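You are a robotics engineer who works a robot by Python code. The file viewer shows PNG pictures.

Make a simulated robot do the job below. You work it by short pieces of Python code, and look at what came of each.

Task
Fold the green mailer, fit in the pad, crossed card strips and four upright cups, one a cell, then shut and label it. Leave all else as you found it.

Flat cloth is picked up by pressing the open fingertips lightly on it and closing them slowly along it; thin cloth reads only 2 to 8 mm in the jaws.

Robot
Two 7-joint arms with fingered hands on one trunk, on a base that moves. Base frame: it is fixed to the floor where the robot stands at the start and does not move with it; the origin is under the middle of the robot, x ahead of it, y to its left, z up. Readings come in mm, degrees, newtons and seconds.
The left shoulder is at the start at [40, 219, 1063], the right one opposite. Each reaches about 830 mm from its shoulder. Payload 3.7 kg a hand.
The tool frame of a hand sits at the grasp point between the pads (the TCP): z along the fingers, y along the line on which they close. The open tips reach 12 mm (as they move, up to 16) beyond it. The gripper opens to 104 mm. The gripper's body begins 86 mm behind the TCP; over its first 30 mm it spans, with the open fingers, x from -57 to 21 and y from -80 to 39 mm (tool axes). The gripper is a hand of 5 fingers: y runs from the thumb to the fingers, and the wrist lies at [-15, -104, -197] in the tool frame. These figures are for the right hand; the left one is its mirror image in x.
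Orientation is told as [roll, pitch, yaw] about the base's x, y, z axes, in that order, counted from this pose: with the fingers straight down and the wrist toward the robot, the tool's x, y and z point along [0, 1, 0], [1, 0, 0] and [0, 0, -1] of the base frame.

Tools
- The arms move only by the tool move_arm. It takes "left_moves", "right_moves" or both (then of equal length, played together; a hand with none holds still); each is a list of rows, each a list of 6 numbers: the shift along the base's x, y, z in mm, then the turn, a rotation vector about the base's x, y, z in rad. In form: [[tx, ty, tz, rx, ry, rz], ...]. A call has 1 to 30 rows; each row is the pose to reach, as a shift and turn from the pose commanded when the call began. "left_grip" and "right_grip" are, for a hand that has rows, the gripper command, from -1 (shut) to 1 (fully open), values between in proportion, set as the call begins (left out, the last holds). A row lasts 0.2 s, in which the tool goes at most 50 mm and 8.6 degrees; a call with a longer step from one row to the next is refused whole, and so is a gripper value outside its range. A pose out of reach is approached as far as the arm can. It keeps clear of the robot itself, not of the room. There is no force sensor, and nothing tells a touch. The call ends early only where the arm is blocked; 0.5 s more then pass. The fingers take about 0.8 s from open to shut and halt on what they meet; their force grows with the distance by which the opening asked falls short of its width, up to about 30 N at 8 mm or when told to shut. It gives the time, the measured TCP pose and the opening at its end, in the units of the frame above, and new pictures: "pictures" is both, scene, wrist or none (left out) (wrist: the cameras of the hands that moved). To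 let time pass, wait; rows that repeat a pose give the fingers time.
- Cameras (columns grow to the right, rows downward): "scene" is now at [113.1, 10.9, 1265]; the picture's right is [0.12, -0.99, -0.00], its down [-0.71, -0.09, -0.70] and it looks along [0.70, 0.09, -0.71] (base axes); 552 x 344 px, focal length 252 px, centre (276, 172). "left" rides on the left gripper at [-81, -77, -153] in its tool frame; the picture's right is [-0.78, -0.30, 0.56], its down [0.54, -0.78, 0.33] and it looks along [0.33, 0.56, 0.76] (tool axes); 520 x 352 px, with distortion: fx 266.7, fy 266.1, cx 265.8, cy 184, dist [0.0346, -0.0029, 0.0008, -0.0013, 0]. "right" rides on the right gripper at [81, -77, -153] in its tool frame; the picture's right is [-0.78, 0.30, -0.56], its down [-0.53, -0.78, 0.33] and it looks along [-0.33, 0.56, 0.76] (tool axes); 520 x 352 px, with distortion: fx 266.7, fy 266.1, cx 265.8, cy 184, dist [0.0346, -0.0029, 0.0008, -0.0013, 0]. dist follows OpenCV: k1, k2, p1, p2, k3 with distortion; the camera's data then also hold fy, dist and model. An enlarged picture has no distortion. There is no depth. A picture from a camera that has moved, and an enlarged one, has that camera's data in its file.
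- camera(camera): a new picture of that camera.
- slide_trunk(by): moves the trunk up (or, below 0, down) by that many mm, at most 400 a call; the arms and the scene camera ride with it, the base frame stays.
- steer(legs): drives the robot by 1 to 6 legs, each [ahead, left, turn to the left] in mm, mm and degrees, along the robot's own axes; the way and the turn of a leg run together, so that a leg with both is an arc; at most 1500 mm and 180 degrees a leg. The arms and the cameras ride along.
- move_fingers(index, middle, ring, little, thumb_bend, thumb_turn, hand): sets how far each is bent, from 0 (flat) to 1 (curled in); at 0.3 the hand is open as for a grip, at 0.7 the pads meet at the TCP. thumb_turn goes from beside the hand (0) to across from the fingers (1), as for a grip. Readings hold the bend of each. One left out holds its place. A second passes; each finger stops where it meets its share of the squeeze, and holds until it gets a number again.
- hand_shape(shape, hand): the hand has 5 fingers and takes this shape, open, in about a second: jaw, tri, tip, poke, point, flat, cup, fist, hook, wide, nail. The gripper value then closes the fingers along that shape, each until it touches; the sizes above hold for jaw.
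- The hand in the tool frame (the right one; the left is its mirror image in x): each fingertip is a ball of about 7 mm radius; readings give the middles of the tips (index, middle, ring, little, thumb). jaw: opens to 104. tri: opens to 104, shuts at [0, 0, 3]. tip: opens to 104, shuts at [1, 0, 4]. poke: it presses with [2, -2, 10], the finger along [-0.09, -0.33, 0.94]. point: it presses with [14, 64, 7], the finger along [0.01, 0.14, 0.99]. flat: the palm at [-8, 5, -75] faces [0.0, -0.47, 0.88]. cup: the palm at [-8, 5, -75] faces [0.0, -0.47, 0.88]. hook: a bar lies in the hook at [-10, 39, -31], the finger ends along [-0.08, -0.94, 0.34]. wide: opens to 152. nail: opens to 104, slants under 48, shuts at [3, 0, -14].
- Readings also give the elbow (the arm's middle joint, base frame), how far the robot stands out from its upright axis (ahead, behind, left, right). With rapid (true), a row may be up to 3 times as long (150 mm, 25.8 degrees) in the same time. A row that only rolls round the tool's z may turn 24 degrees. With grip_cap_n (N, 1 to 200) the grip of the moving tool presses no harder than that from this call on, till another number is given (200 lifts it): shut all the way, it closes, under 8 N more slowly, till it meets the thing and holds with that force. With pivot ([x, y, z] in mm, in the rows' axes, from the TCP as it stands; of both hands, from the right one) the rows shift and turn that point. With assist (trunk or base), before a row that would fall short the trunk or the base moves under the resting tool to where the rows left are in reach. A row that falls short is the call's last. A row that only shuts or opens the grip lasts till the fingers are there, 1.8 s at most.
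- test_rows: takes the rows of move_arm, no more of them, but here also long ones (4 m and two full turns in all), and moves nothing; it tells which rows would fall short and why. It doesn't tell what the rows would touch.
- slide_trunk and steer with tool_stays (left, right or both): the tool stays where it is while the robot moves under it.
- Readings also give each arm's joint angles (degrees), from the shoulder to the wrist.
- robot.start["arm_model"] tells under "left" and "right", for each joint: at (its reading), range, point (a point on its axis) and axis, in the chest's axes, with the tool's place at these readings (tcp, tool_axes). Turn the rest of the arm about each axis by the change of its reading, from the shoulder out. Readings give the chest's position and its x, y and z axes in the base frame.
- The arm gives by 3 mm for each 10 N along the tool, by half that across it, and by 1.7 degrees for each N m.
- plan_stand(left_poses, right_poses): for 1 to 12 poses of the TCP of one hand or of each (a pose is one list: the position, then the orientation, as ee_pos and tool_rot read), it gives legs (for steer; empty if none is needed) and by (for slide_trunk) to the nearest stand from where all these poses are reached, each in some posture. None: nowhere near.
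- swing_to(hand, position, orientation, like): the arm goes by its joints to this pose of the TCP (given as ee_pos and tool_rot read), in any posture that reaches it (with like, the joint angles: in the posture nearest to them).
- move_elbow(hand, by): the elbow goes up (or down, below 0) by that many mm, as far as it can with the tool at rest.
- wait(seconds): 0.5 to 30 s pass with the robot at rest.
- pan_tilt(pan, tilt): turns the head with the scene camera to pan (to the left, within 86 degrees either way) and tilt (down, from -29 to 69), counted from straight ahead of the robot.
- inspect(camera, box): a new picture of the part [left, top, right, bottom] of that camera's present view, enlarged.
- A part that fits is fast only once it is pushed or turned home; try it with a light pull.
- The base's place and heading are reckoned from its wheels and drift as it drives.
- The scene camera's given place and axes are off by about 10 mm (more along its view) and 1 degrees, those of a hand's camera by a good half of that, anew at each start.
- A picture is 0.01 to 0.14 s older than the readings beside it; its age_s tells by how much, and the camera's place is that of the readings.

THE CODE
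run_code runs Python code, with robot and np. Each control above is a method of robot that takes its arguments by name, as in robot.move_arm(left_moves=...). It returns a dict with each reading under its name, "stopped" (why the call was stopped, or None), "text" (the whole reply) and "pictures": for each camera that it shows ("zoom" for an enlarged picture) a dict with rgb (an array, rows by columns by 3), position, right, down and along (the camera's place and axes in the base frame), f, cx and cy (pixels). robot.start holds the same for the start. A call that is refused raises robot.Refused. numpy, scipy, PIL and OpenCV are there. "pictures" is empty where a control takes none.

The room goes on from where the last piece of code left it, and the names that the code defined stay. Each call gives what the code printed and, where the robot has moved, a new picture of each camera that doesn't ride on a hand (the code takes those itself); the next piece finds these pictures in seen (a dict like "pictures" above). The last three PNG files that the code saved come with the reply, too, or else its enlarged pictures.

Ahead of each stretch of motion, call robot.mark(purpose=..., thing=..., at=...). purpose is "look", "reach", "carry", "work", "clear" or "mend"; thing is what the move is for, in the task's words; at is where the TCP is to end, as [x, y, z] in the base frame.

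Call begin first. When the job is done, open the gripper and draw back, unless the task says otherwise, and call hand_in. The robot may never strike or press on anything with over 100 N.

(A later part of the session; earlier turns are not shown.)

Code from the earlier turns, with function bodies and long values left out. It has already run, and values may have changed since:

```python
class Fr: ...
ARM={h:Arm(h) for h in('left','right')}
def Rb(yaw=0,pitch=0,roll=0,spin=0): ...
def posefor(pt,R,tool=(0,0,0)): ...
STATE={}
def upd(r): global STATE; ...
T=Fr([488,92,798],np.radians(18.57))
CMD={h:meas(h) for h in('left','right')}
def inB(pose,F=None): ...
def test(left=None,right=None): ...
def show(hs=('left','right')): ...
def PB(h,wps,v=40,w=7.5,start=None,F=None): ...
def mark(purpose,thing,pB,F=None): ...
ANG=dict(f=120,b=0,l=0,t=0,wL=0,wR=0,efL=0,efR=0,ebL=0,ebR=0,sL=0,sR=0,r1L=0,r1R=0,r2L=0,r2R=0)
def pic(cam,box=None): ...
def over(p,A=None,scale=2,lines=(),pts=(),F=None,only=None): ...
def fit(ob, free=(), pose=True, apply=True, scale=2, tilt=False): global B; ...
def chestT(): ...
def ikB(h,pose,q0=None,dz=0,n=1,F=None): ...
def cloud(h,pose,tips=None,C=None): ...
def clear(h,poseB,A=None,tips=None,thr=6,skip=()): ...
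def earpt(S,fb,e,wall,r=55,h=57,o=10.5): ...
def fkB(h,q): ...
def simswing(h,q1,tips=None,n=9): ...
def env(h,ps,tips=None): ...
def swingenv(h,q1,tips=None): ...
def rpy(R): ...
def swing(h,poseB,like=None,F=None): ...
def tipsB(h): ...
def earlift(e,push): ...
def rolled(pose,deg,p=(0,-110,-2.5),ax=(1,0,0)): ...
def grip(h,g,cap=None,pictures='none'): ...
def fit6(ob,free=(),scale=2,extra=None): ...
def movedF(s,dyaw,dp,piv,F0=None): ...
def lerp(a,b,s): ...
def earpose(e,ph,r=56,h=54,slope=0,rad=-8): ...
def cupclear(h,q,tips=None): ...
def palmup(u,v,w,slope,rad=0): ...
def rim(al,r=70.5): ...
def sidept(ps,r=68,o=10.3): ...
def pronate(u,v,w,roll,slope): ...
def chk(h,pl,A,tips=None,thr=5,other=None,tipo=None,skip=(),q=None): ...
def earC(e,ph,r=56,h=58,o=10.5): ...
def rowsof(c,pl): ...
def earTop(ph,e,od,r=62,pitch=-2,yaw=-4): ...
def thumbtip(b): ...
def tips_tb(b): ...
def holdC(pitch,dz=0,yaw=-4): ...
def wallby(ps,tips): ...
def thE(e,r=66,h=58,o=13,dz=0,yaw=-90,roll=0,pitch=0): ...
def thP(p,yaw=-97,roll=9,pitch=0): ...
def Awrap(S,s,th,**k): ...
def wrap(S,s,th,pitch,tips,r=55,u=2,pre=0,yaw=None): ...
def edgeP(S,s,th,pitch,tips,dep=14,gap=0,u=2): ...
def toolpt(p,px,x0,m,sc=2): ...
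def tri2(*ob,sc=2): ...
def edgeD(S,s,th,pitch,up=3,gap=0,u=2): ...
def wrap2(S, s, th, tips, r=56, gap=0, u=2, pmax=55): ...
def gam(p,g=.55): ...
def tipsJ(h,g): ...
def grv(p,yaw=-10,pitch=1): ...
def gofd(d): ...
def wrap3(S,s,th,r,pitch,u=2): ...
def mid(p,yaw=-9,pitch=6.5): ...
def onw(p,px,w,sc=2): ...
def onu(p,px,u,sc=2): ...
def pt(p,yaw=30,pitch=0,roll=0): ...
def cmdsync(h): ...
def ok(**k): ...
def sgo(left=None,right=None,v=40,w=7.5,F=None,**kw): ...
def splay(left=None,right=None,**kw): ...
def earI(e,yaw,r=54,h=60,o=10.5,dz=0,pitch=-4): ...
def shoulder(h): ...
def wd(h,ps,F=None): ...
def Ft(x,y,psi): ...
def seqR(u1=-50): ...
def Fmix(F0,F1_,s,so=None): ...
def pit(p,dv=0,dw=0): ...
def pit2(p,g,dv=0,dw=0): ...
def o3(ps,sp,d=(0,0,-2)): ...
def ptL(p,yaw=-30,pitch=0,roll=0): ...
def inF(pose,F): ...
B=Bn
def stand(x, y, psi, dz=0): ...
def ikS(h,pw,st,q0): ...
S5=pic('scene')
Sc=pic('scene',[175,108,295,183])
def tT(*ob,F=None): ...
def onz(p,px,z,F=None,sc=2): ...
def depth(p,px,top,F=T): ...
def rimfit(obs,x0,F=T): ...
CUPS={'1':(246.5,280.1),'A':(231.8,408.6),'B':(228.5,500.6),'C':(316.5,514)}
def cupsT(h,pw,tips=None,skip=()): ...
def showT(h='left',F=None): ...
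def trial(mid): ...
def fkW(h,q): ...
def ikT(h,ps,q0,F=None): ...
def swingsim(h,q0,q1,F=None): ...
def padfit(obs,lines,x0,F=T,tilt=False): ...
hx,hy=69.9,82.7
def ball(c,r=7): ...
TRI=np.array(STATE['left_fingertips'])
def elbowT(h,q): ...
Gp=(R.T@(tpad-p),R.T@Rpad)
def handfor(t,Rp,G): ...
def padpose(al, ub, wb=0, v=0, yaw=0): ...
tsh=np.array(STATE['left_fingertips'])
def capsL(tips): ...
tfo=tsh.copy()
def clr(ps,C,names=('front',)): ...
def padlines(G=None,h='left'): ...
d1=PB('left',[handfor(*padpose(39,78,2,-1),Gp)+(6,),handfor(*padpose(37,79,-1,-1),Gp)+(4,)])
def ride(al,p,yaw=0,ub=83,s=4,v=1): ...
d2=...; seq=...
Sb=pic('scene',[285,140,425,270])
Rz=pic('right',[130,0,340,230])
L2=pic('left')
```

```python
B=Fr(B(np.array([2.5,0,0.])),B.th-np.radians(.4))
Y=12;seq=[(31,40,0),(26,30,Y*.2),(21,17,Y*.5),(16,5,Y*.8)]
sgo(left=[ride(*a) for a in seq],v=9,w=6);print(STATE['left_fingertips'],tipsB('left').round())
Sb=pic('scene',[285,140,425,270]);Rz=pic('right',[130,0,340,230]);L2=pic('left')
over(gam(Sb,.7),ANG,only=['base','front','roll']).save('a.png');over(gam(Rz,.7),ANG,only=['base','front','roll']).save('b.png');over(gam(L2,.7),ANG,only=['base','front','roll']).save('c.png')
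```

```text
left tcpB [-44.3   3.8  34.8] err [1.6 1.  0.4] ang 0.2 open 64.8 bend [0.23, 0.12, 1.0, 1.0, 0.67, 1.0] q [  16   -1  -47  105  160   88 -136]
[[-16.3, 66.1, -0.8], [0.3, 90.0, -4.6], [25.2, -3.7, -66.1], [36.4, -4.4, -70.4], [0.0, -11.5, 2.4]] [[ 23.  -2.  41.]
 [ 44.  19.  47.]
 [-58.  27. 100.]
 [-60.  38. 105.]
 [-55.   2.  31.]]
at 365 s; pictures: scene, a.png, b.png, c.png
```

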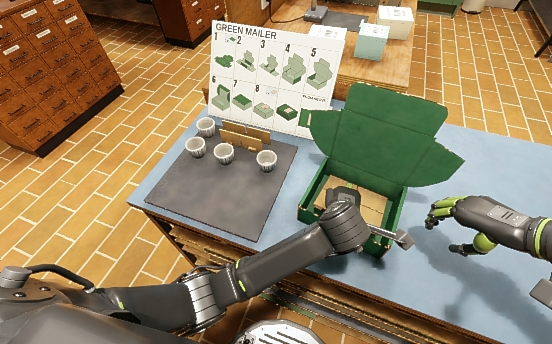

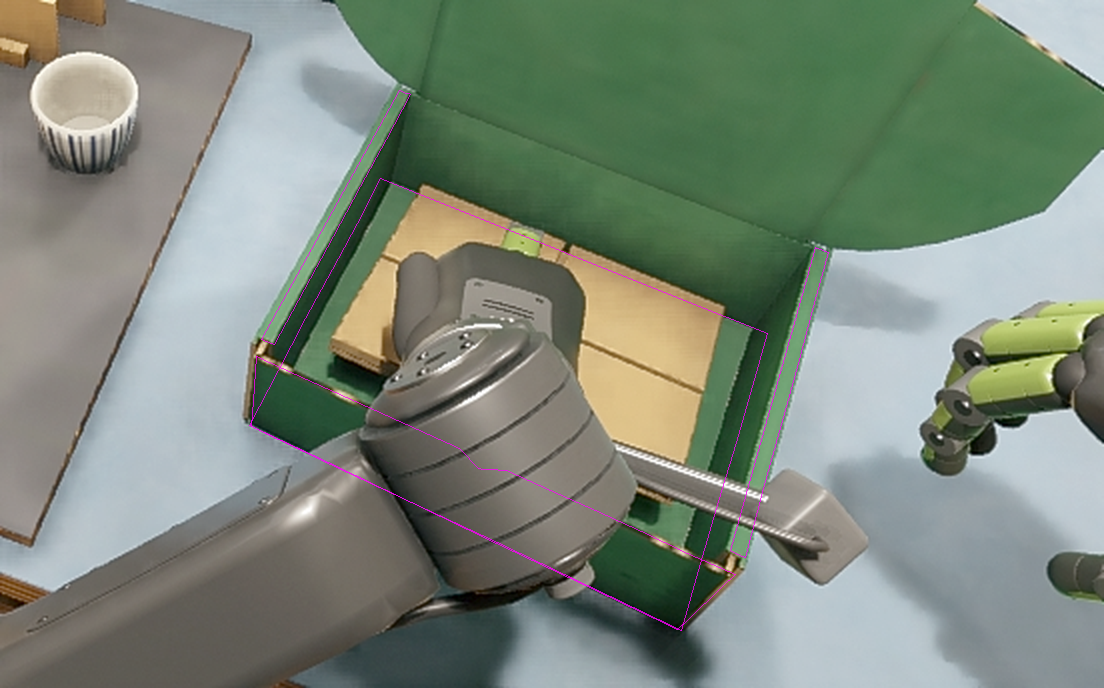

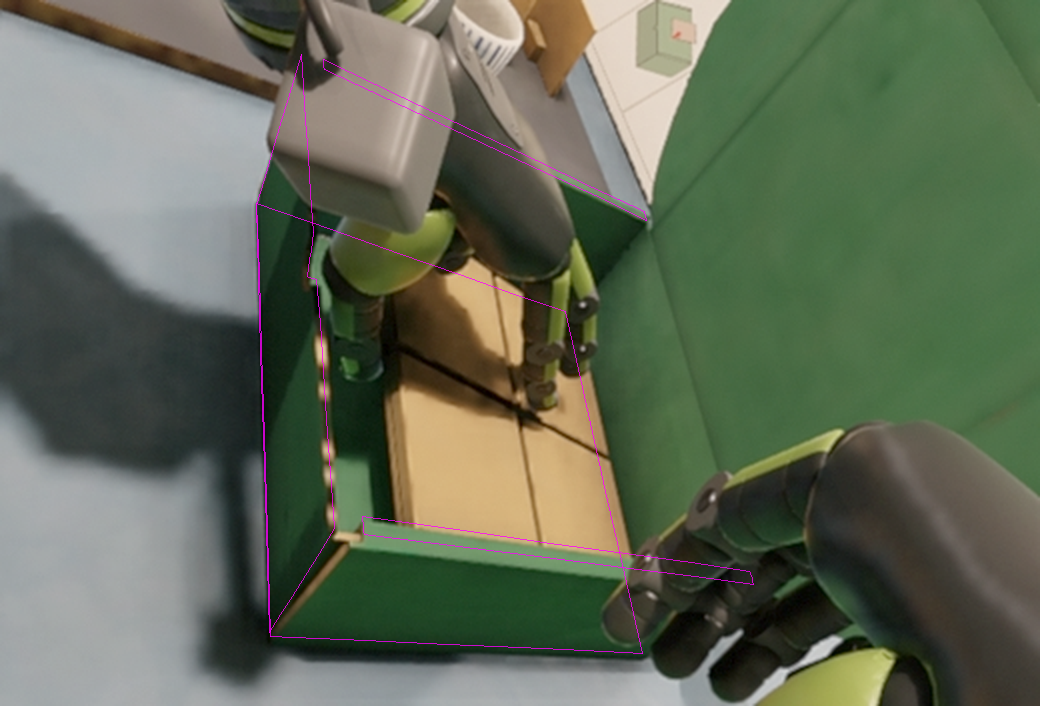

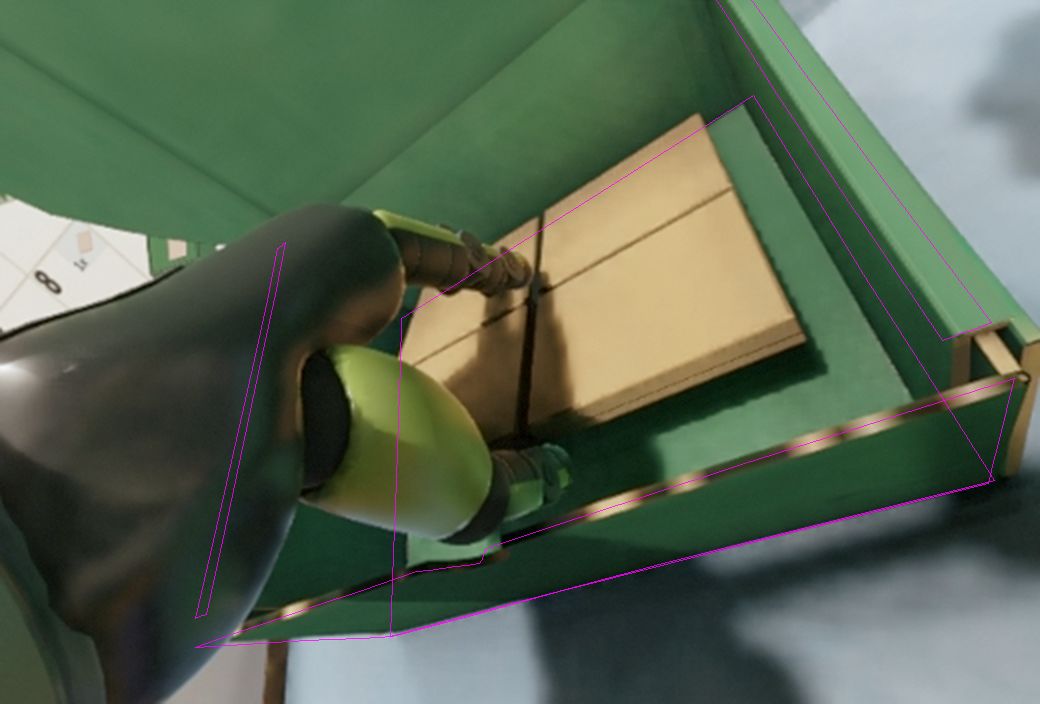

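```python
ps=ride(12.5,3,11);print(clr(ps,capsL(np.array(STATE['left_fingertips']))))
sgo(left=[(ps[0]+[-.5,-1,0],ps[1])],v=5,w=3)
r=upd(robot.move_fingers(thumb_bend=.6,index=.05,hand='left'));show(['left']);print(STATE['left_fingertips'],tipsB('left').round())
Sb=pic('scene',[285,140,425,270]);Rz=pic('right',[130,0,340,230]);L2=pic('left')
over(gam(Sb,.7),ANG,only=['base','front','roll']).save('a.png');over(gam(Rz,.7),ANG,only=['base','front','roll']).save('b.png');over(gam(L2,.7),ANG,only=['base','front','roll']).save('c.png')
```

```text
[('front', np.str_('th'), np.float64(0.6))]
left tcpB [-46.9   4.7  27.2] err [1.8 2.6 1.2] ang 0.4 open 73.5 bend [0.18, 0.1, 1.0, 1.0, 0.68, 1.0] q [  17   -1  -47  104  162   90 -134]
left tcpB [-47.1   3.7  26.9] err [1.5 1.6 0.9] ang 0.2 open 100.0 bend [0.05, 0.1, 1.0, 1.0, 0.61, 1.0] q [  17   -1  -47  104  162   90 -134]
[[-11.0, 90.9, -18.5], [3.4, 90.9, -7.7], [25.2, -3.7, -66.1], [36.4, -4.4, -70.4], [0.0, -20.5, 3.3]] [[ 43.  10.  50.]
 [ 41.  24.  39.]
 [-59.  27.  93.]
 [-62.  38.  97.]
 [-67.  -0.  22.]]
at 367 s; pictures: scene, a.png, b.png, c.png
```

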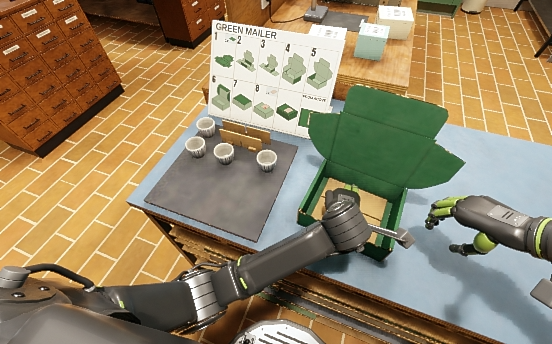

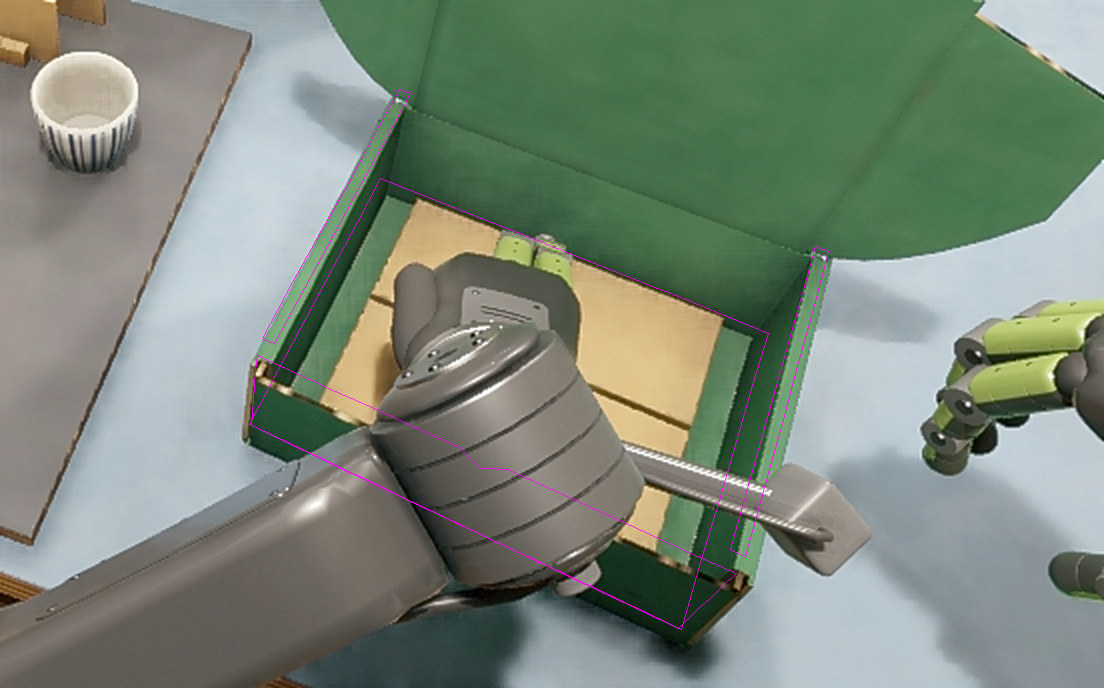

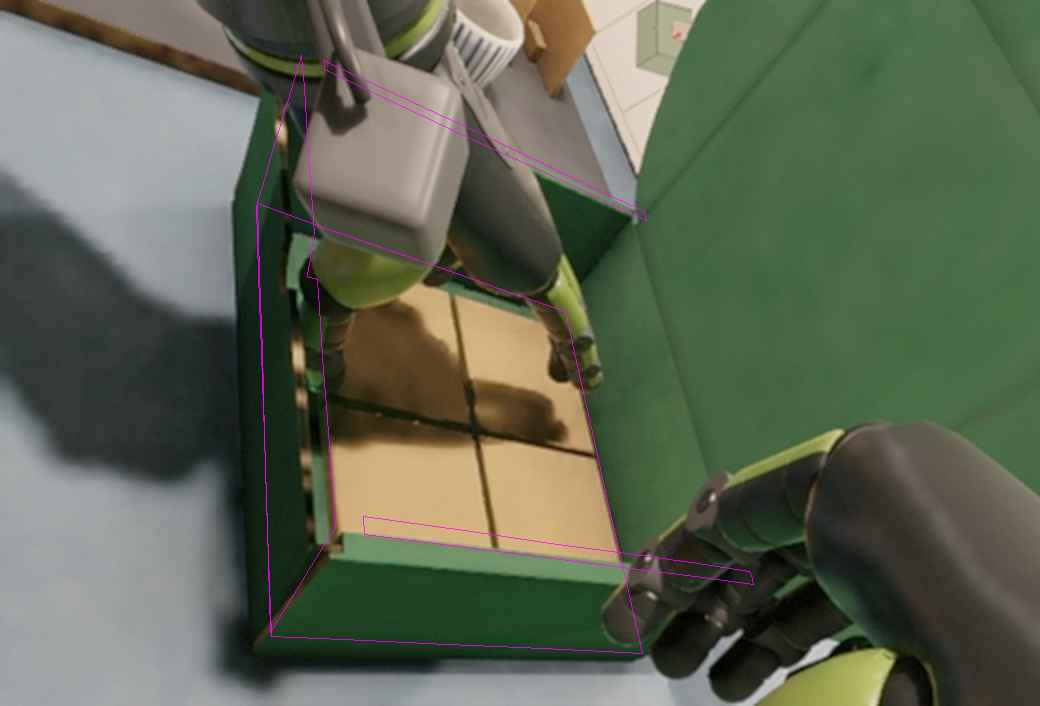

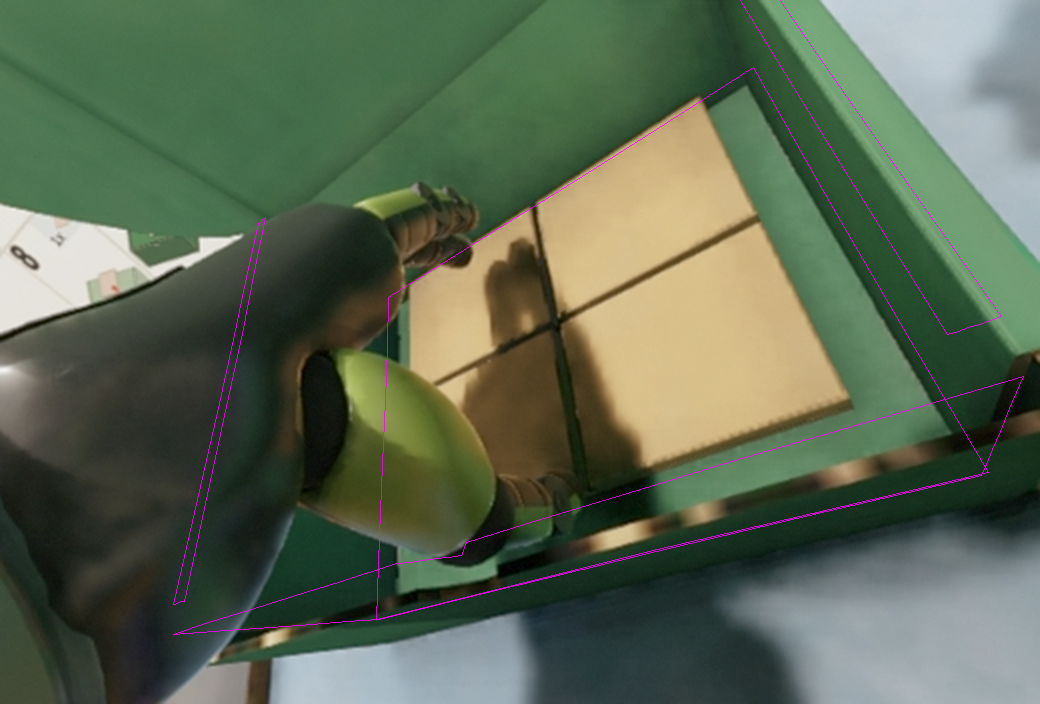

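```python
ob=[(Sb,'sideL',(-87.5,106.5,-2),(246,441)),(Sb,'sideR',(-87.5,-106.5,-2),(692,645)),(Sb,'front',(-164.3,105),(253,379)),(Sb,'front',(-164.3,-105),(738,590)),(Sb,'base',(85,99),(387,196)),(Sb,'base',(85,-99),(752,338)),(Sb,'wingR',(237.5,-165),(1046,219)),(L2,'base',(85,-99),(747,86)),(Rz,'sideR',(-87.5,-106.5,-2),(254,648)),(Rz,'sideL',(-87.5,106.5,-2),(234,203)),(Rz,'front',(-164.3,-105),(312,544))]
fit(ob,free=('f','b'))
Rpad,tpad=padfit([(Sb,(hx,hy,0),(416,199)),(Sb,(hx,-hy,0),(724,320)),(L2,(hx,-hy,0),(699,97)),(L2,(-hx,-hy,0),(850,399)),(L2,(0,0,0),(556,321)),(Rz,(0,0,0),(475,430))],[],[14,0,8,0,0,0],F=B,tilt=True)
def armcloud(h,q):
    c,A=chestT();o=ARM[h].fk(np.array(q,float),True);P=o[2]@A.T+c;return P
def swingchk(h,q0,q1,tips=None,n=11):
    for s in np.linspace(0,1,n):
        q=q0+(q1-q0)*s;pw=fkW(h,q);p,R=inF(pw,T);P,Rr,N=cloud(h,(p,R),tips)
        print(round(s,2),p.round(),'z',R[:,2].round(1),'low',(P[:,2]-Rr).min().round(),'xmax',(P[:,0]+Rr).max().round(),clear(h,inB(pw),ANG,tips,30),elbowT(h,q))
qc=np.array(STATE['left_joint angles'])
qs,e=ikB('left',([-75,30,130],Rb(12,12)),qc);print(qs.round(),e)
q1,e=ikT('left',([250,380,170],Rb(0,12)),[47,57,-44,92,44,-64,37]);print(q1.round(),e)
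tsh=np.array(STATE['left_fingertips']);swingchk('left',qs,q1,TRI)
```

```text
shift [-6.3 -2.4] turn 1.01 {'f': np.float64(84.8), 'b': np.float64(92.0)} res [0.9 1.2 1.2 2.2 1.  0.9 1.3 2.7 1.7 1.9 2.8]
[12.5 -0.7  9.2  0.4  0.6  0.1] 1.2
[  18.    0.  -50.  124.  154.  104. -137.] 0.040315937337033446
[ 42.  61. -43. 109.  40. -61.  43.] 0.005721755777754681
0.0 [107.  67. 134.] z [ 0.2  0.  -1. ] low 114.0 xmax 173.0 [] [-145.  268.  115.]
0.1 [181.  92. 189.] z [ 0.6 -0.1 -0.8] low 149.0 xmax 239.0 ['lid-t0 28'] [-133.  302.  120.]
0.2 [225. 109. 260.] z [ 0.8 -0.2 -0.5] low 208.0 xmax 267.0 ['tuck-f0 19', 'tuck-t0 9', 'tuck-t1 25'] [-122.  336.  129.]
0.3 [235. 106. 326.] z [ 0.9 -0.3 -0.2] low 218.0 xmax 268.0 [] [-113.  369.  142.]
0.4 [223.  87. 364.] z [ 0.9 -0.5 -0. ] low 214.0 xmax 251.0 [] [-107.  402.  158.]
0.5 [205.  66. 362.] z [ 0.7 -0.7 -0.1] low 215.0 xmax 233.0 [] [-104.  433.  177.]
0.6 [197.  60. 323.] z [ 0.5 -0.8 -0.3] low 221.0 xmax 229.0 [] [-104.  462.  199.]
0.7 [203.  87. 264.] z [ 0.4 -0.7 -0.5] low 206.0 xmax 244.0 ['tuck-f1 24', 'tuck-t0 29', 'tuck-t1 15'] [-107.  489.  223.]
0.8 [222. 154. 207.] z [ 0.3 -0.5 -0.8] low 163.0 xmax 275.0 ['lid-f0 20', 'lid-f1 19', 'lid-t0 8', 'lid-t1 9', 'tuck-f0 22', 'tuck-f1 24', 'tuck-t0 12', 'tuck-t1 18', 'wingL-f0 20', 'wingL-f1 11', 'wingL-t0 8', 'wingL-t1 -4'] [-113.  514.  248.]
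0.9 [241. 256. 172.] z [ 0.3 -0.2 -0.9] low 143.0 xmax 306.0 [] [-123.  536.  274.]
1.0 [250. 380. 170.] z [ 0.2  0.  -1. ] low 149.0 xmax 317.0 [] [-136.  555.  301.]
at 367 s; pictures: none, as the robot has not moved
```

```python
q1,e=ikT('left',([290,388,150],Rb(-1,10)),[47,57,-44,92,44,-64,37]);print(q1.round(),e)
for tgt in [([70,250,150],Rb(-5,55)),([60,330,130],Rb(-10,60)),([110,300,130],Rb(10,35))]:
    pl=PB('left',[([-42,3,45],Rb(12,3),15),([-45,10,110],Rb(12,16),30)])
    pl+=PB('left',[tgt],F=T,start=pl[-1])
    q=qc
    for p in pl: q,e=ikB('left',inB(p),q)
    print(tgt[0],len(pl),q.round(),round(e),test(left=pl)[:100].replace('\n',' '))
    swingchk('left',q,q1,TRI,7)
```

```text
[ 46.  55. -45.  97.  43. -58.  34.] 0.05386948308608131
[70, 250, 150] 10 [-14.  56. -46. 138. 107.  58. -82.] 0 every row is in reach left fingertips at the last pose, as now bent (base frame): [[513.0, 350.0, 10
0.0 [ 70. 250. 150.] z [ 0.8 -0.1 -0.6] low 93.0 xmax 116.0 [] [-289.  538.  226.]
0.17 [102. 193. 176.] z [ 0.8 -0.4 -0.4] low 115.0 xmax 142.0 [] [-256.  537.  222.]
0.33 [122. 158. 170.] z [ 0.7 -0.6 -0.5] low 110.0 xmax 162.0 [] [-223.  537.  225.]
0.5 [152. 162. 142.] z [ 0.5 -0.6 -0.7] low 90.0 xmax 196.0 [] [-190.  536.  233.]
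0.67 [197. 207. 117.] z [ 0.4 -0.4 -0.8] low 77.0 xmax 250.0 [] [-160.  536.  246.]
0.83 [249. 287. 117.] z [ 0.3 -0.2 -1. ] low 90.0 xmax 313.0 [] [-132.  535.  265.]
1.0 [290. 388. 150.] z [ 0.2 -0.  -1. ] low 131.0 xmax 357.0 [] [-108.  535.  289.]
[60, 330, 130] 12 [-31.  70. -31. 127.  86.  58. -46.] 0 every row is in reach left fingertips at the last pose, as now bent (base frame): [[470.0, 418.0, 10
0.0 [ 60. 330. 130.] z [ 0.9 -0.2 -0.5] low 70.0 xmax 102.0 [] [-303.  577.  303.]
0.17 [ 94. 283. 121.] z [ 0.8 -0.4 -0.5] low 63.0 xmax 139.0 [] [-282.  572.  283.]
0.33 [126. 258. 105.] z [ 0.6 -0.5 -0.6] low 52.0 xmax 175.0 [] [-254.  565.  268.]
0.5 [163. 260.  90.] z [ 0.5 -0.4 -0.8] low 45.0 xmax 218.0 [] [-221.  559.  259.]
0.67 [207. 286.  87.] z [ 0.3 -0.3 -0.9] low 52.0 xmax 268.0 [] [-183.  551.  259.]
0.83 [253. 331. 105.] z [ 0.2 -0.1 -1. ] low 81.0 xmax 319.0 [] [-145.  543.  269.]
1.0 [290. 388. 150.] z [ 0.2 -0.  -1. ] low 131.0 xmax 357.0 [] [-108.  535.  289.]
[110, 300, 130] 11 [  -8.   47.  -31.  140.  149.   69. -111.] 0 every row is in reach left fingertips at the last pose, as now bent (base frame): [[558.0, 433.0, 99
0.0 [110. 300. 130.] z [ 0.6  0.1 -0.8] low 87.0 xmax 168.0 [] [-270.  506.  187.]
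0.17 [175. 255. 216.] z [ 0.8 -0.2 -0.5] low 158.0 xmax 219.0 [] [-236.  511.  193.]
0.33 [193. 197. 262.] z [ 0.8 -0.5 -0.3] low 177.0 xmax 230.0 [] [-203.  516.  204.]
0.5 [197. 161. 247.] z [ 0.6 -0.6 -0.4] low 186.0 xmax 237.0 [] [-173.  521.  220.]
0.67 [217. 178. 195.] z [ 0.4 -0.6 -0.7] low 145.0 xmax 266.0 ['wingL-f1 23', 'wingL-t0 21', 'wingL-t1 9'] [-147.  526.  240.]
0.83 [255. 260. 151.] z [ 0.3 -0.3 -0.9] low 119.0 xmax 317.0 [] [-125.  530.  263.]
1.0 [290. 388. 150.] z [ 0.2 -0.  -1. ] low 131.0 xmax 357.0 [] [-108.  535.  289.]
at 367 s; pictures: scene
```

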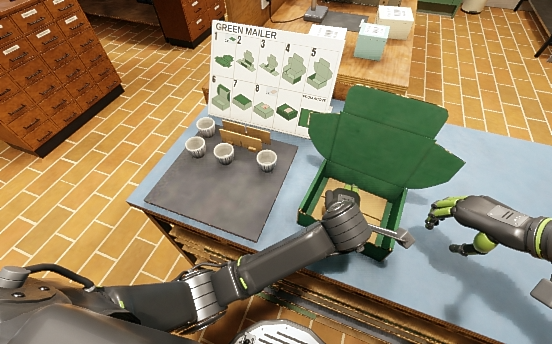

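```python
mark('reach','long card strip',[342,389,58],T)
c=inB(CMD['left']);print(c[0])
pl=PB('left',[(c[0]+[6,0,14],Rb(12,2),12),([-36,12,108],Rb(12,10),30)])
pl+=PB('left',[([105,200,150],Rb(3,36)),([85,345,170],Rb(-8,48))],F=T,start=pl[-1])
chk('left',pl,ANG,np.array(STATE['left_fingertips']),10)
splay(left=pl,lg=-.45,grip_cap_n=200);showT()
qc=np.array(STATE['left_joint angles'])
for tgt in [([230,400,185],Rb(-1,15)),([280,395,190],Rb(-1,12))]:
    q1,e=ikT('left',tgt,[47,57,-44,92,44,-64,37]);print(q1.round(),e);swingchk('left',qc,q1,np.array(STATE['left_fingertips']),7)
```

```text
[-42.25   5.25  25.99]
0 [-37.   5.  34.] 0 ['front-th 10']  162
8 [-105.  190.  151.] 6 []  134
9 [-116.  227.  156.] 10 []  136
10 [-127.  264.  161.] 4 []  144
left 12 end q [-45.  49.  10. 139. 138.  22. -96.]
left tcpB [-107.8  201.5  151.7] err [  28.3 -100.6  -13.9] ang 12.0 open 27.3 bend [0.59, 0.59, 0.95, 0.96, 0.59, 1.0] q [  -1   47  -44  144  142   69 -110]
FELL SHORT? clock: 369.9
left_ee_pos: [504.8, 352.3, 954.1]
left_tool_rot: [-0.4, -40.0, 19.8]
left_opening: 27.3
left_shape: tri
left_bend: [0.59, 0.59, 0.95, 0.96, 0.59, 1.0]
left_fingertips: [[-8.6, 20.3, 4.1], [7.7, 21.7, 4.2], [24.5, -6.8, -55.7], [36.0, -8.3, -60.7], [-0.1, -21.7, 2.1]]
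left_joint angles:
left cmd-meas [ 1.9 -1.1  0.7]
Traceback (most recent call last):
  File "code237", line 6, in <module>
    splay(left=pl,lg=-.45,grip_cap_n=200);showT()
    ~~~~~^^^^^^^^^^^^^^^^^^^^^^^^^^^^^^^^
  File "code145", line 21, in splay
    if np.linalg.norm(meas(h)[0]-CMD[h][0])>22: print('FELL SHORT?',r['text'][:300]);cmdsync(h);raise RuntimeError('short')
                                                                                                ^^^^^^^^^^^^^^^^^^^^^^^^^^^
RuntimeError: short
at 370 s; pictures: scene
```

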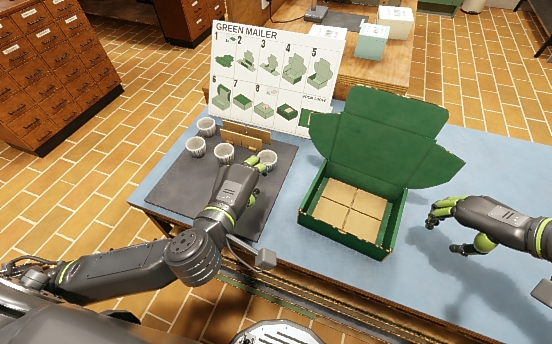

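```python
qc=np.array(STATE['left_joint angles']);tn=np.array(STATE['left_fingertips']);showT()
def swingmin(h,q0,q1,tips,n=21):
    lo=999;cl=999;xm=-999
    for s in np.linspace(0,1,n):
        pw=fkW(h,q0+(q1-q0)*s);P,Rr,N=cloud(h,inF(pw,T),tips);m=P[:,0]+Rr>190
        if m.any(): lo=min(lo,(P[m,2]-Rr[m]).min())
        xm=max(xm,(P[:,0]+Rr).max())
        c=clear(h,inB(pw),ANG,tips,80);cl=min([cl]+[int(x.split()[-1]) for x in c if not x.startswith('table')])
    return round(lo),round(xm),cl
for st in [None,([110,350,140],Rb(0,40)),([90,370,140],Rb(-8,46)),([120,400,150],Rb(-10,35))]:
    q=qc
    if st:
        pl=PB('left',[st],F=T)
        for p in pl: q,e=ikB('left',inB(p),q)
        print(st[0],len(pl),q.round(),wd('left',st,T),test(left=pl)[:60].replace('\n',' '))
    for tgt in [([200,420,170],Rb(-1,15)),([280,395,170],Rb(-1,12)),([150,420,150],Rb(0,15))]:
        q1,e=ikT('left',tgt,[47,57,-44,92,44,-64,37]);print('   ',tgt[0],q1.round(),swingmin('left',q,q1,tn))
```

```text
left tcp [ 98.8 241.4 156.1] err [-1.5  1.7 -0.7] open 27.3 tips [[117.1, 233.2, 166.1], [118.0, 249.5, 166.8], [57.4, 265.4, 194.3], [52.8, 276.8, 197.1], [83.6, 241.0, 140.5]]
    [200, 420, 170] [ 30.  77. -39. 118.  39. -48.  50.] (151, 241, 999)
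    [280, 395, 170] [ 45.  58. -43. 101.  43. -58.  36.] (144, 323, 39)
    [150, 420, 150] [ 20.  87. -40. 126.  27. -43.  67.] (185, 191, 999)
[110, 350, 140] 3 [-21.  70. -22. 138. 142.  51. -85.] 260 every row is in reach left fingertips at the last pose, as n
    [200, 420, 170] [ 30.  77. -39. 118.  39. -48.  50.] (146, 241, 999)
    [280, 395, 170] [ 45.  58. -43. 101.  43. -58.  36.] (134, 323, 999)
    [150, 420, 150] [ 20.  87. -40. 126.  27. -43.  67.] (185, 191, 999)
[90, 370, 140] 4 [-49.  81.  -4. 133. 114.  48. -54.] 282 every row is in reach left fingertips at the last pose, as n
    [200, 420, 170] [ 30.  77. -39. 118.  39. -48.  50.] (135, 241, 999)
    [280, 395, 170] [ 45.  58. -43. 101.  43. -58.  36.] (106, 323, 999)
    [150, 420, 150] [ 20.  87. -40. 126.  27. -43.  67.] (185, 191, 999)
[120, 400, 150] 5 [-57.  76.  23. 130. 152.  25. -82.] 294 every row is in reach left fingertips at the last pose, as n
    [200, 420, 170] [ 30.  77. -39. 118.  39. -48.  50.] (141, 241, 999)
    [280, 395, 170] [ 45.  58. -43. 101.  43. -58.  36.] (121, 323, 999)
    [150, 420, 150] [ 20.  87. -40. 126.  27. -43.  67.] (185, 191, 999)
at 370 s; pictures: scene
```

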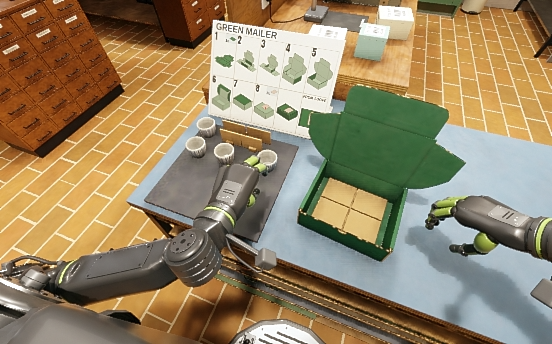

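```python
swing('left',([205,415,165],Rb(-1,15)),like=[30,77,-39,118,39,-48,50],F=T);showT()
L2=pic('left');Sb=pic('scene',[285,140,425,270]);Ls=pic('left',[200,60,440,260])
over(gam(L2,.8),None).save('c.png');over(gam(Ls,.8),None).save('b.png');over(gam(Sb,.7),ANG,only=['base','front','roll']).save('a.png')
```

```text
left tcpB [-26.  387.1 160.5] err [ 1.3 -1.2 -0.1] ang 0.2 open 27.3 bend [0.59, 0.59, 0.95, 0.96, 0.59, 1.0] q [ 30  75 -39 118  38 -49  50]
left tcp [206.1 413.6 164.9] err [ 1.1 -1.4 -0.1] open 27.3 tips [[226.6, 404.6, 166.3], [228.3, 420.9, 166.5], [185.5, 438.6, 216.8], [182.9, 450.1, 221.2], [185.8, 413.9, 157.2]]
at 374 s; pictures: scene, c.png, b.png, a.png
```

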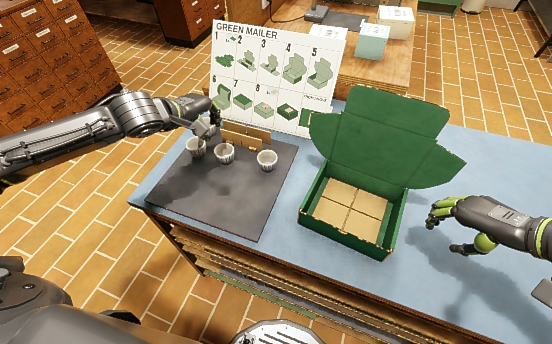

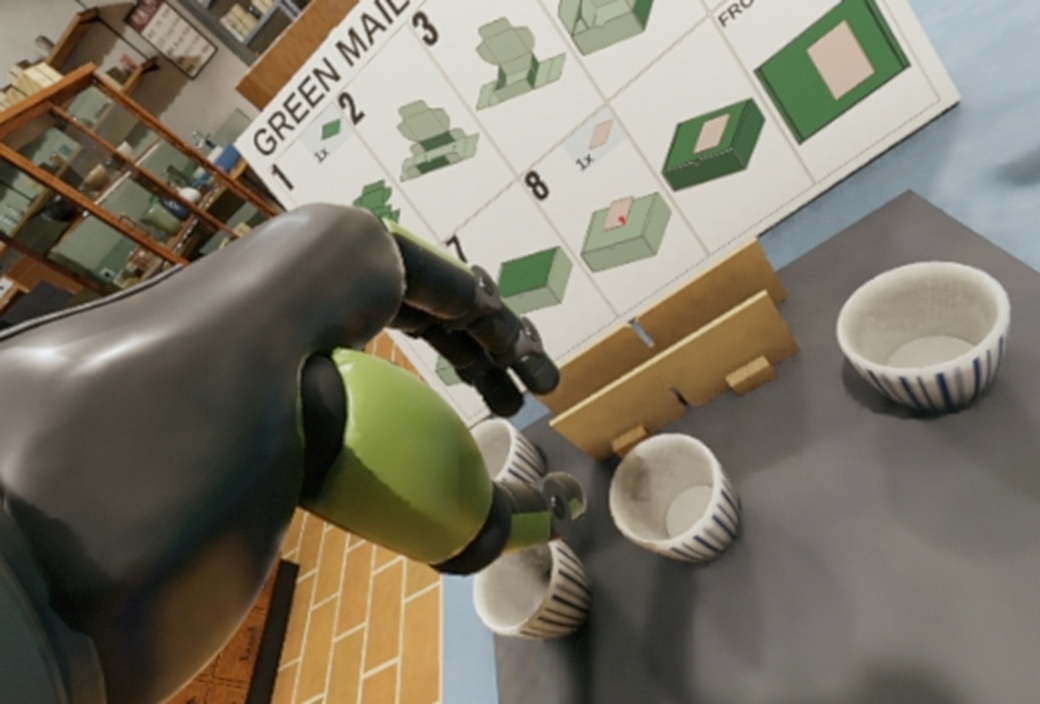

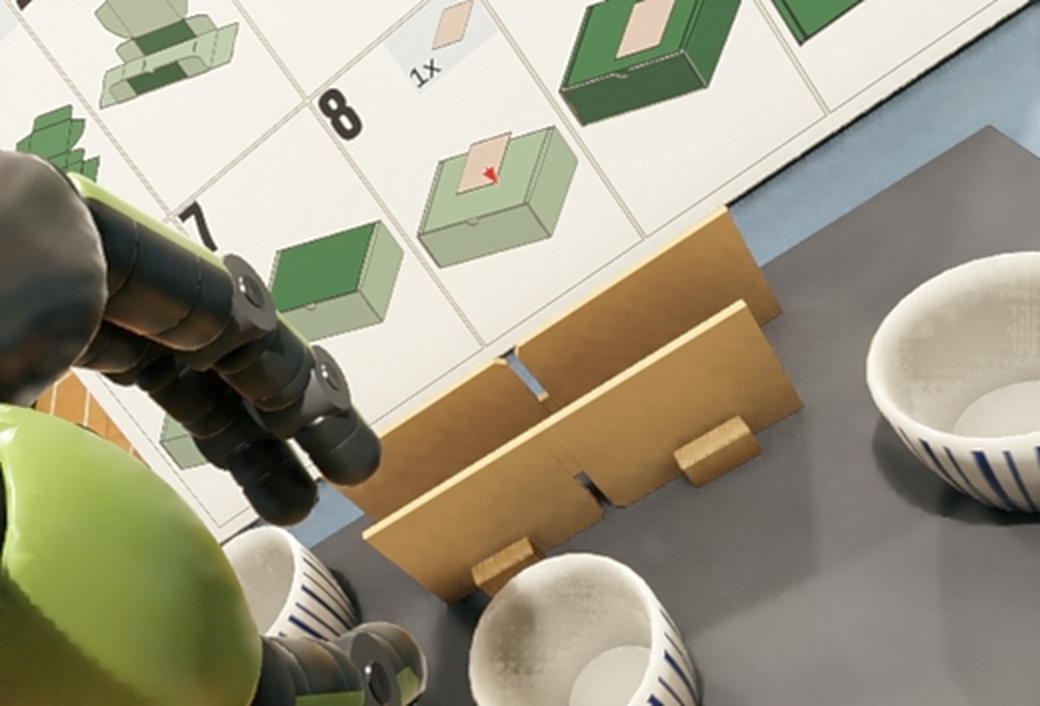

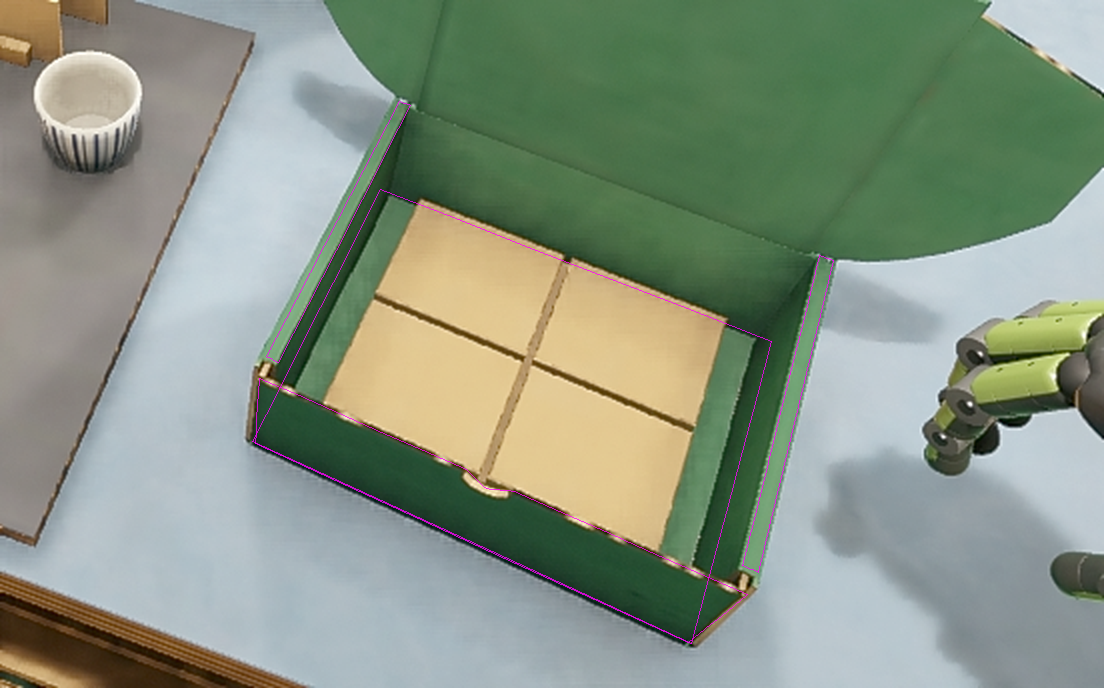

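```python
Sc2=pic('scene',[175,108,295,183])
print('rear TR',tT((Sc,(880,222)),(Ls,(725,207))),'slot',tT((Sc,(657,225)),(Ls,(543,397))),'front TR',tT((Sc,(798,293)),(Ls,(741,300))),'front TL',tT((Sc,(415,191)),(Ls,(363,533))))
print('rear BR',tT((Sc,(882,336)),(Ls,(782,313))))
print('sheet TL',tT((S5,(427,40)),(L2,(235,141))),'BR',onz(L2,(960,103),2).round(1),'BL',onz(Sc,(311,60),2).round(1))
print([onz(Ls,px,68).round(1) for px in [(725,207),(517,346),(497,360),(380,436)]])
for k,c in CUPS.items(): print(k,c)
over(Sc2,None).save('a.png')
```

```text
rear TR (array([343.3, 305.3,  64.3]), [0.1, 0.1]) slot (array([342.7, 389.1,  37.9]), [0.2, 0.2]) front TR (array([304.2, 319.5,  63.9]), [0.3, 0.3]) front TL (array([308.9, 461.6,  62.3]), [0.4, 0.4])
rear BR (array([342.4, 305.7,   9.6]), [0.3, 0.3])
sheet TL (array([561.3, 570.9, 267.2]), [0.4, 0.4]) BR [413.7 156.7   2. ] BL [418.1 575.8   2. ]
[array([339.1, 305.9,  68. ]), array([339.8, 383.9,  68. ]), array([339.6, 392.2,  68. ]), array([341.1, 442.9,  68. ])]
1 (246.5, 280.1)
A (231.8, 408.6)
B (228.5, 500.6)
C (316.5, 514)
at 374 s; pictures: a.png
```

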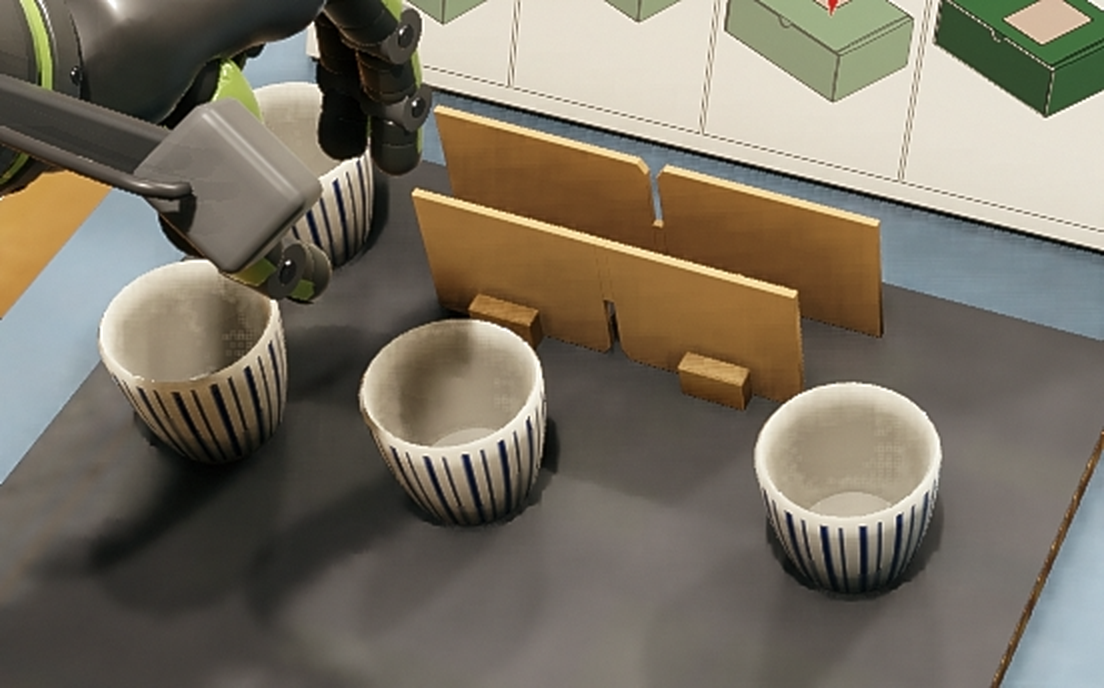

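```python
Rs=Rb(-1.3,-5)
pl=PB('left',[([300,394,125],Rb(-1,3),35),([339,389.5,85],Rs,20),([340,389.5,59],Rs,11)],F=T)
for p in pl: print(inF(p,T)[0].round(),cupsT('left',p,tn))
splay(left=pl);showT()
Ls=pic('left',[170,60,450,290]);Sc2=pic('scene',[200,100,295,170])
over(gam(Ls,.8),None).save('b.png');over(Sc2,None).save('a.png')
```

```text
[240. 407. 153.] {'1': 't0 118', 'A': 't4 75', 'B': 't4 97', 'C': 't1 114'}
[270. 400. 141.] {'1': 't4 108', 'A': 't4 64', 'B': 't4 95', 'C': 't1 102'}
[294. 395. 129.] {'1': 't4 100', 'A': 't4 54', 'B': 't4 96', 'C': 't1 95'}
[312. 392. 116.] {'1': 't4 96', 'A': 't4 50', 'B': 'th 99', 'C': 't1 91'}
[328. 390. 103.] {'1': 'th 94', 'A': 't4 52', 'B': 'th 101', 'C': 't1 89'}
[338. 390.  90.] {'1': 'th 92', 'A': 'th 50', 'B': 'th 102', 'C': 'f3 88'}
[339. 389.  78.] {'1': 'th 89', 'A': 'th 44', 'B': 'th 99', 'C': 'f3 81'}
[340. 389.  68.] {'1': 'th 86', 'A': 'th 40', 'B': 'th 97', 'C': 'f3 75'}
[340. 390.  59.] {'1': 'th 85', 'A': 'th 37', 'B': 'th 96', 'C': 'f3 70'}
left tcpB [109.6 382.6  54.4] err [-0.4  0.4 -0.2] ang 0.2 open 27.3 bend [0.59, 0.59, 0.95, 0.96, 0.59, 1.0] q [ 54  37 -49  63  50 -60  15]
left tcp [339.7 389.9  58.8] err [-0.3  0.4 -0.2] open 27.3 tips [[359.3, 380.9, 52.9], [361.1, 397.1, 52.7], [338.4, 414.6, 114.8], [337.7, 426.1, 119.9], [317.9, 390.3, 58.6]]
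at 377 s; pictures: scene, b.png, a.png
```

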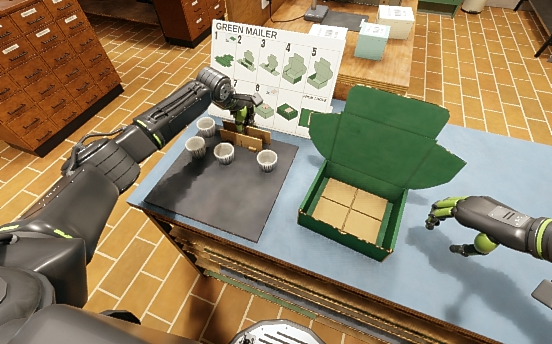

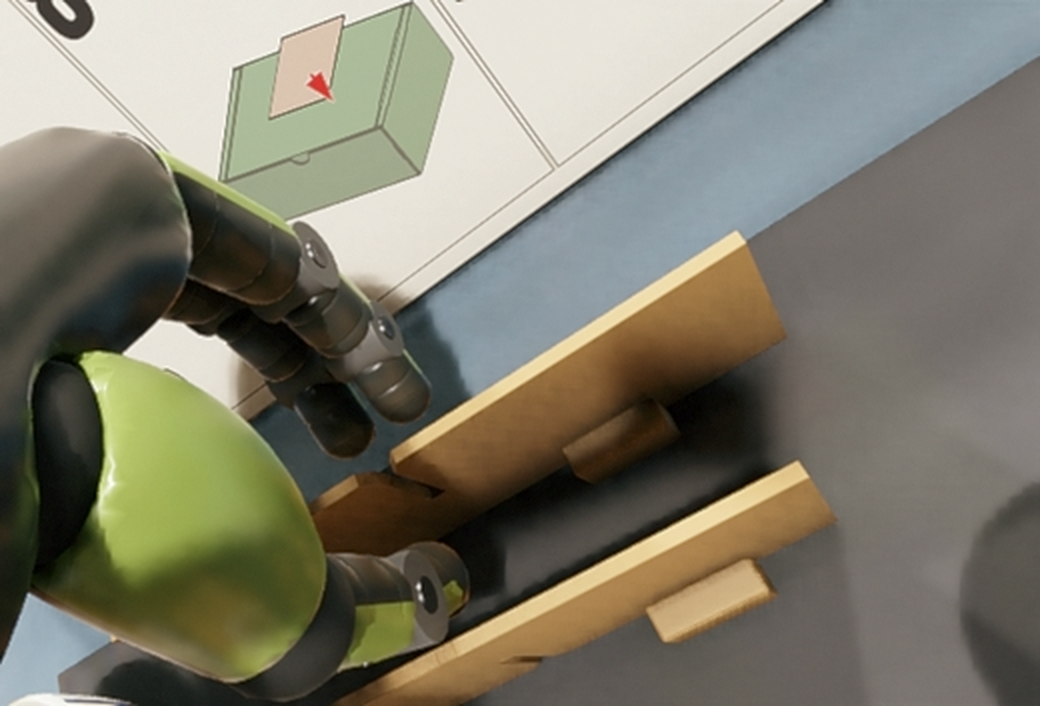

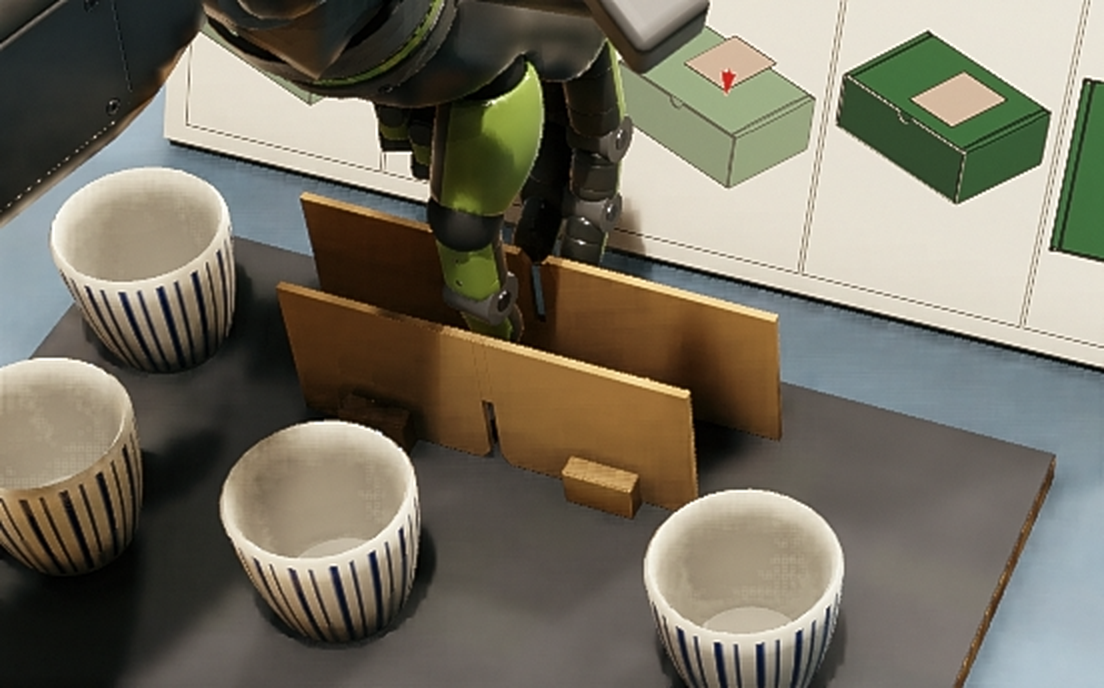

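```python
print(tT((Ls,(736,231)),(Sc2,(779,314))),tT((Ls,(787,339)),(Sc2,(780,439))),tT((Ls,(440,492)),(Sc2,(543,318))))
sgo(left=[([339.7,389.7,55.5],Rs,2)],F=T)
sgo(left=[([339.7,389.7,55.4],Rs,.2)],F=T,lg=-1,grip_cap_n=10);showT()
mark('carry','long card strip',[12,0,46])
sgo(left=[([339.7,389.7,66],Rs,6),([339.5,389.7,90],Rs,14),([325,380,135],Rb(-2,-4),25)],F=T);showT()
Ls=pic('left',[150,40,490,330]);Sc2=pic('scene',[200,85,310,170])
over(gam(Ls,.8),None).save('b.png');over(Sc2,None).save('a.png')
```

```text
(array([338. , 303.2,  69.6]), [0.7, 0.7]) (array([334.9, 303.4,  17.2]), [0.7, 0.7]) (array([336. , 382.9,  45.7]), [0.6, 0.6])
left tcpB [109.8 382.1  50.6] err [ 0.2 -0.2 -0.5] ang 0.2 open 27.3 bend [0.59, 0.59, 0.95, 0.96, 0.59, 1.0] q [ 54  37 -49  63  49 -60  16]
left tcpB [109.8 384.2  50. ] err [ 0.1  1.8 -1. ] ang 0.2 open 0.0 bend [0.7, 0.71, 0.97, 0.97, 0.69, 1.0] q [ 54  37 -49  62  50 -60  15]
left tcp [340.1 391.5  54.4] err [ 0.4  1.8 -1. ] open 0.0 tips [[343.2, 381.2, 50.3], [344.9, 400.1, 49.7], [338.6, 416.6, 112.8], [338.8, 428.0, 117.9], [330.8, 391.8, 52.7]]
left tcpB [ 94.  371.1 130.2] err [-2.4  0.4 -0.4] ang 0.1 open 0.0 bend [0.7, 0.71, 1.0, 1.0, 0.69, 1.0] q [ 58  43 -48  76  51 -70  21]
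left tcp [322.7 380.8 134.6] err [-2.3  0.8 -0.4] open 0.0 tips [[325.6, 371.2, 130.0], [327.7, 389.3, 130.0], [323.1, 405.9, 199.8], [322.8, 417.5, 204.9], [313.4, 381.2, 132.7]]
at 382 s; pictures: scene, b.png, a.png
```

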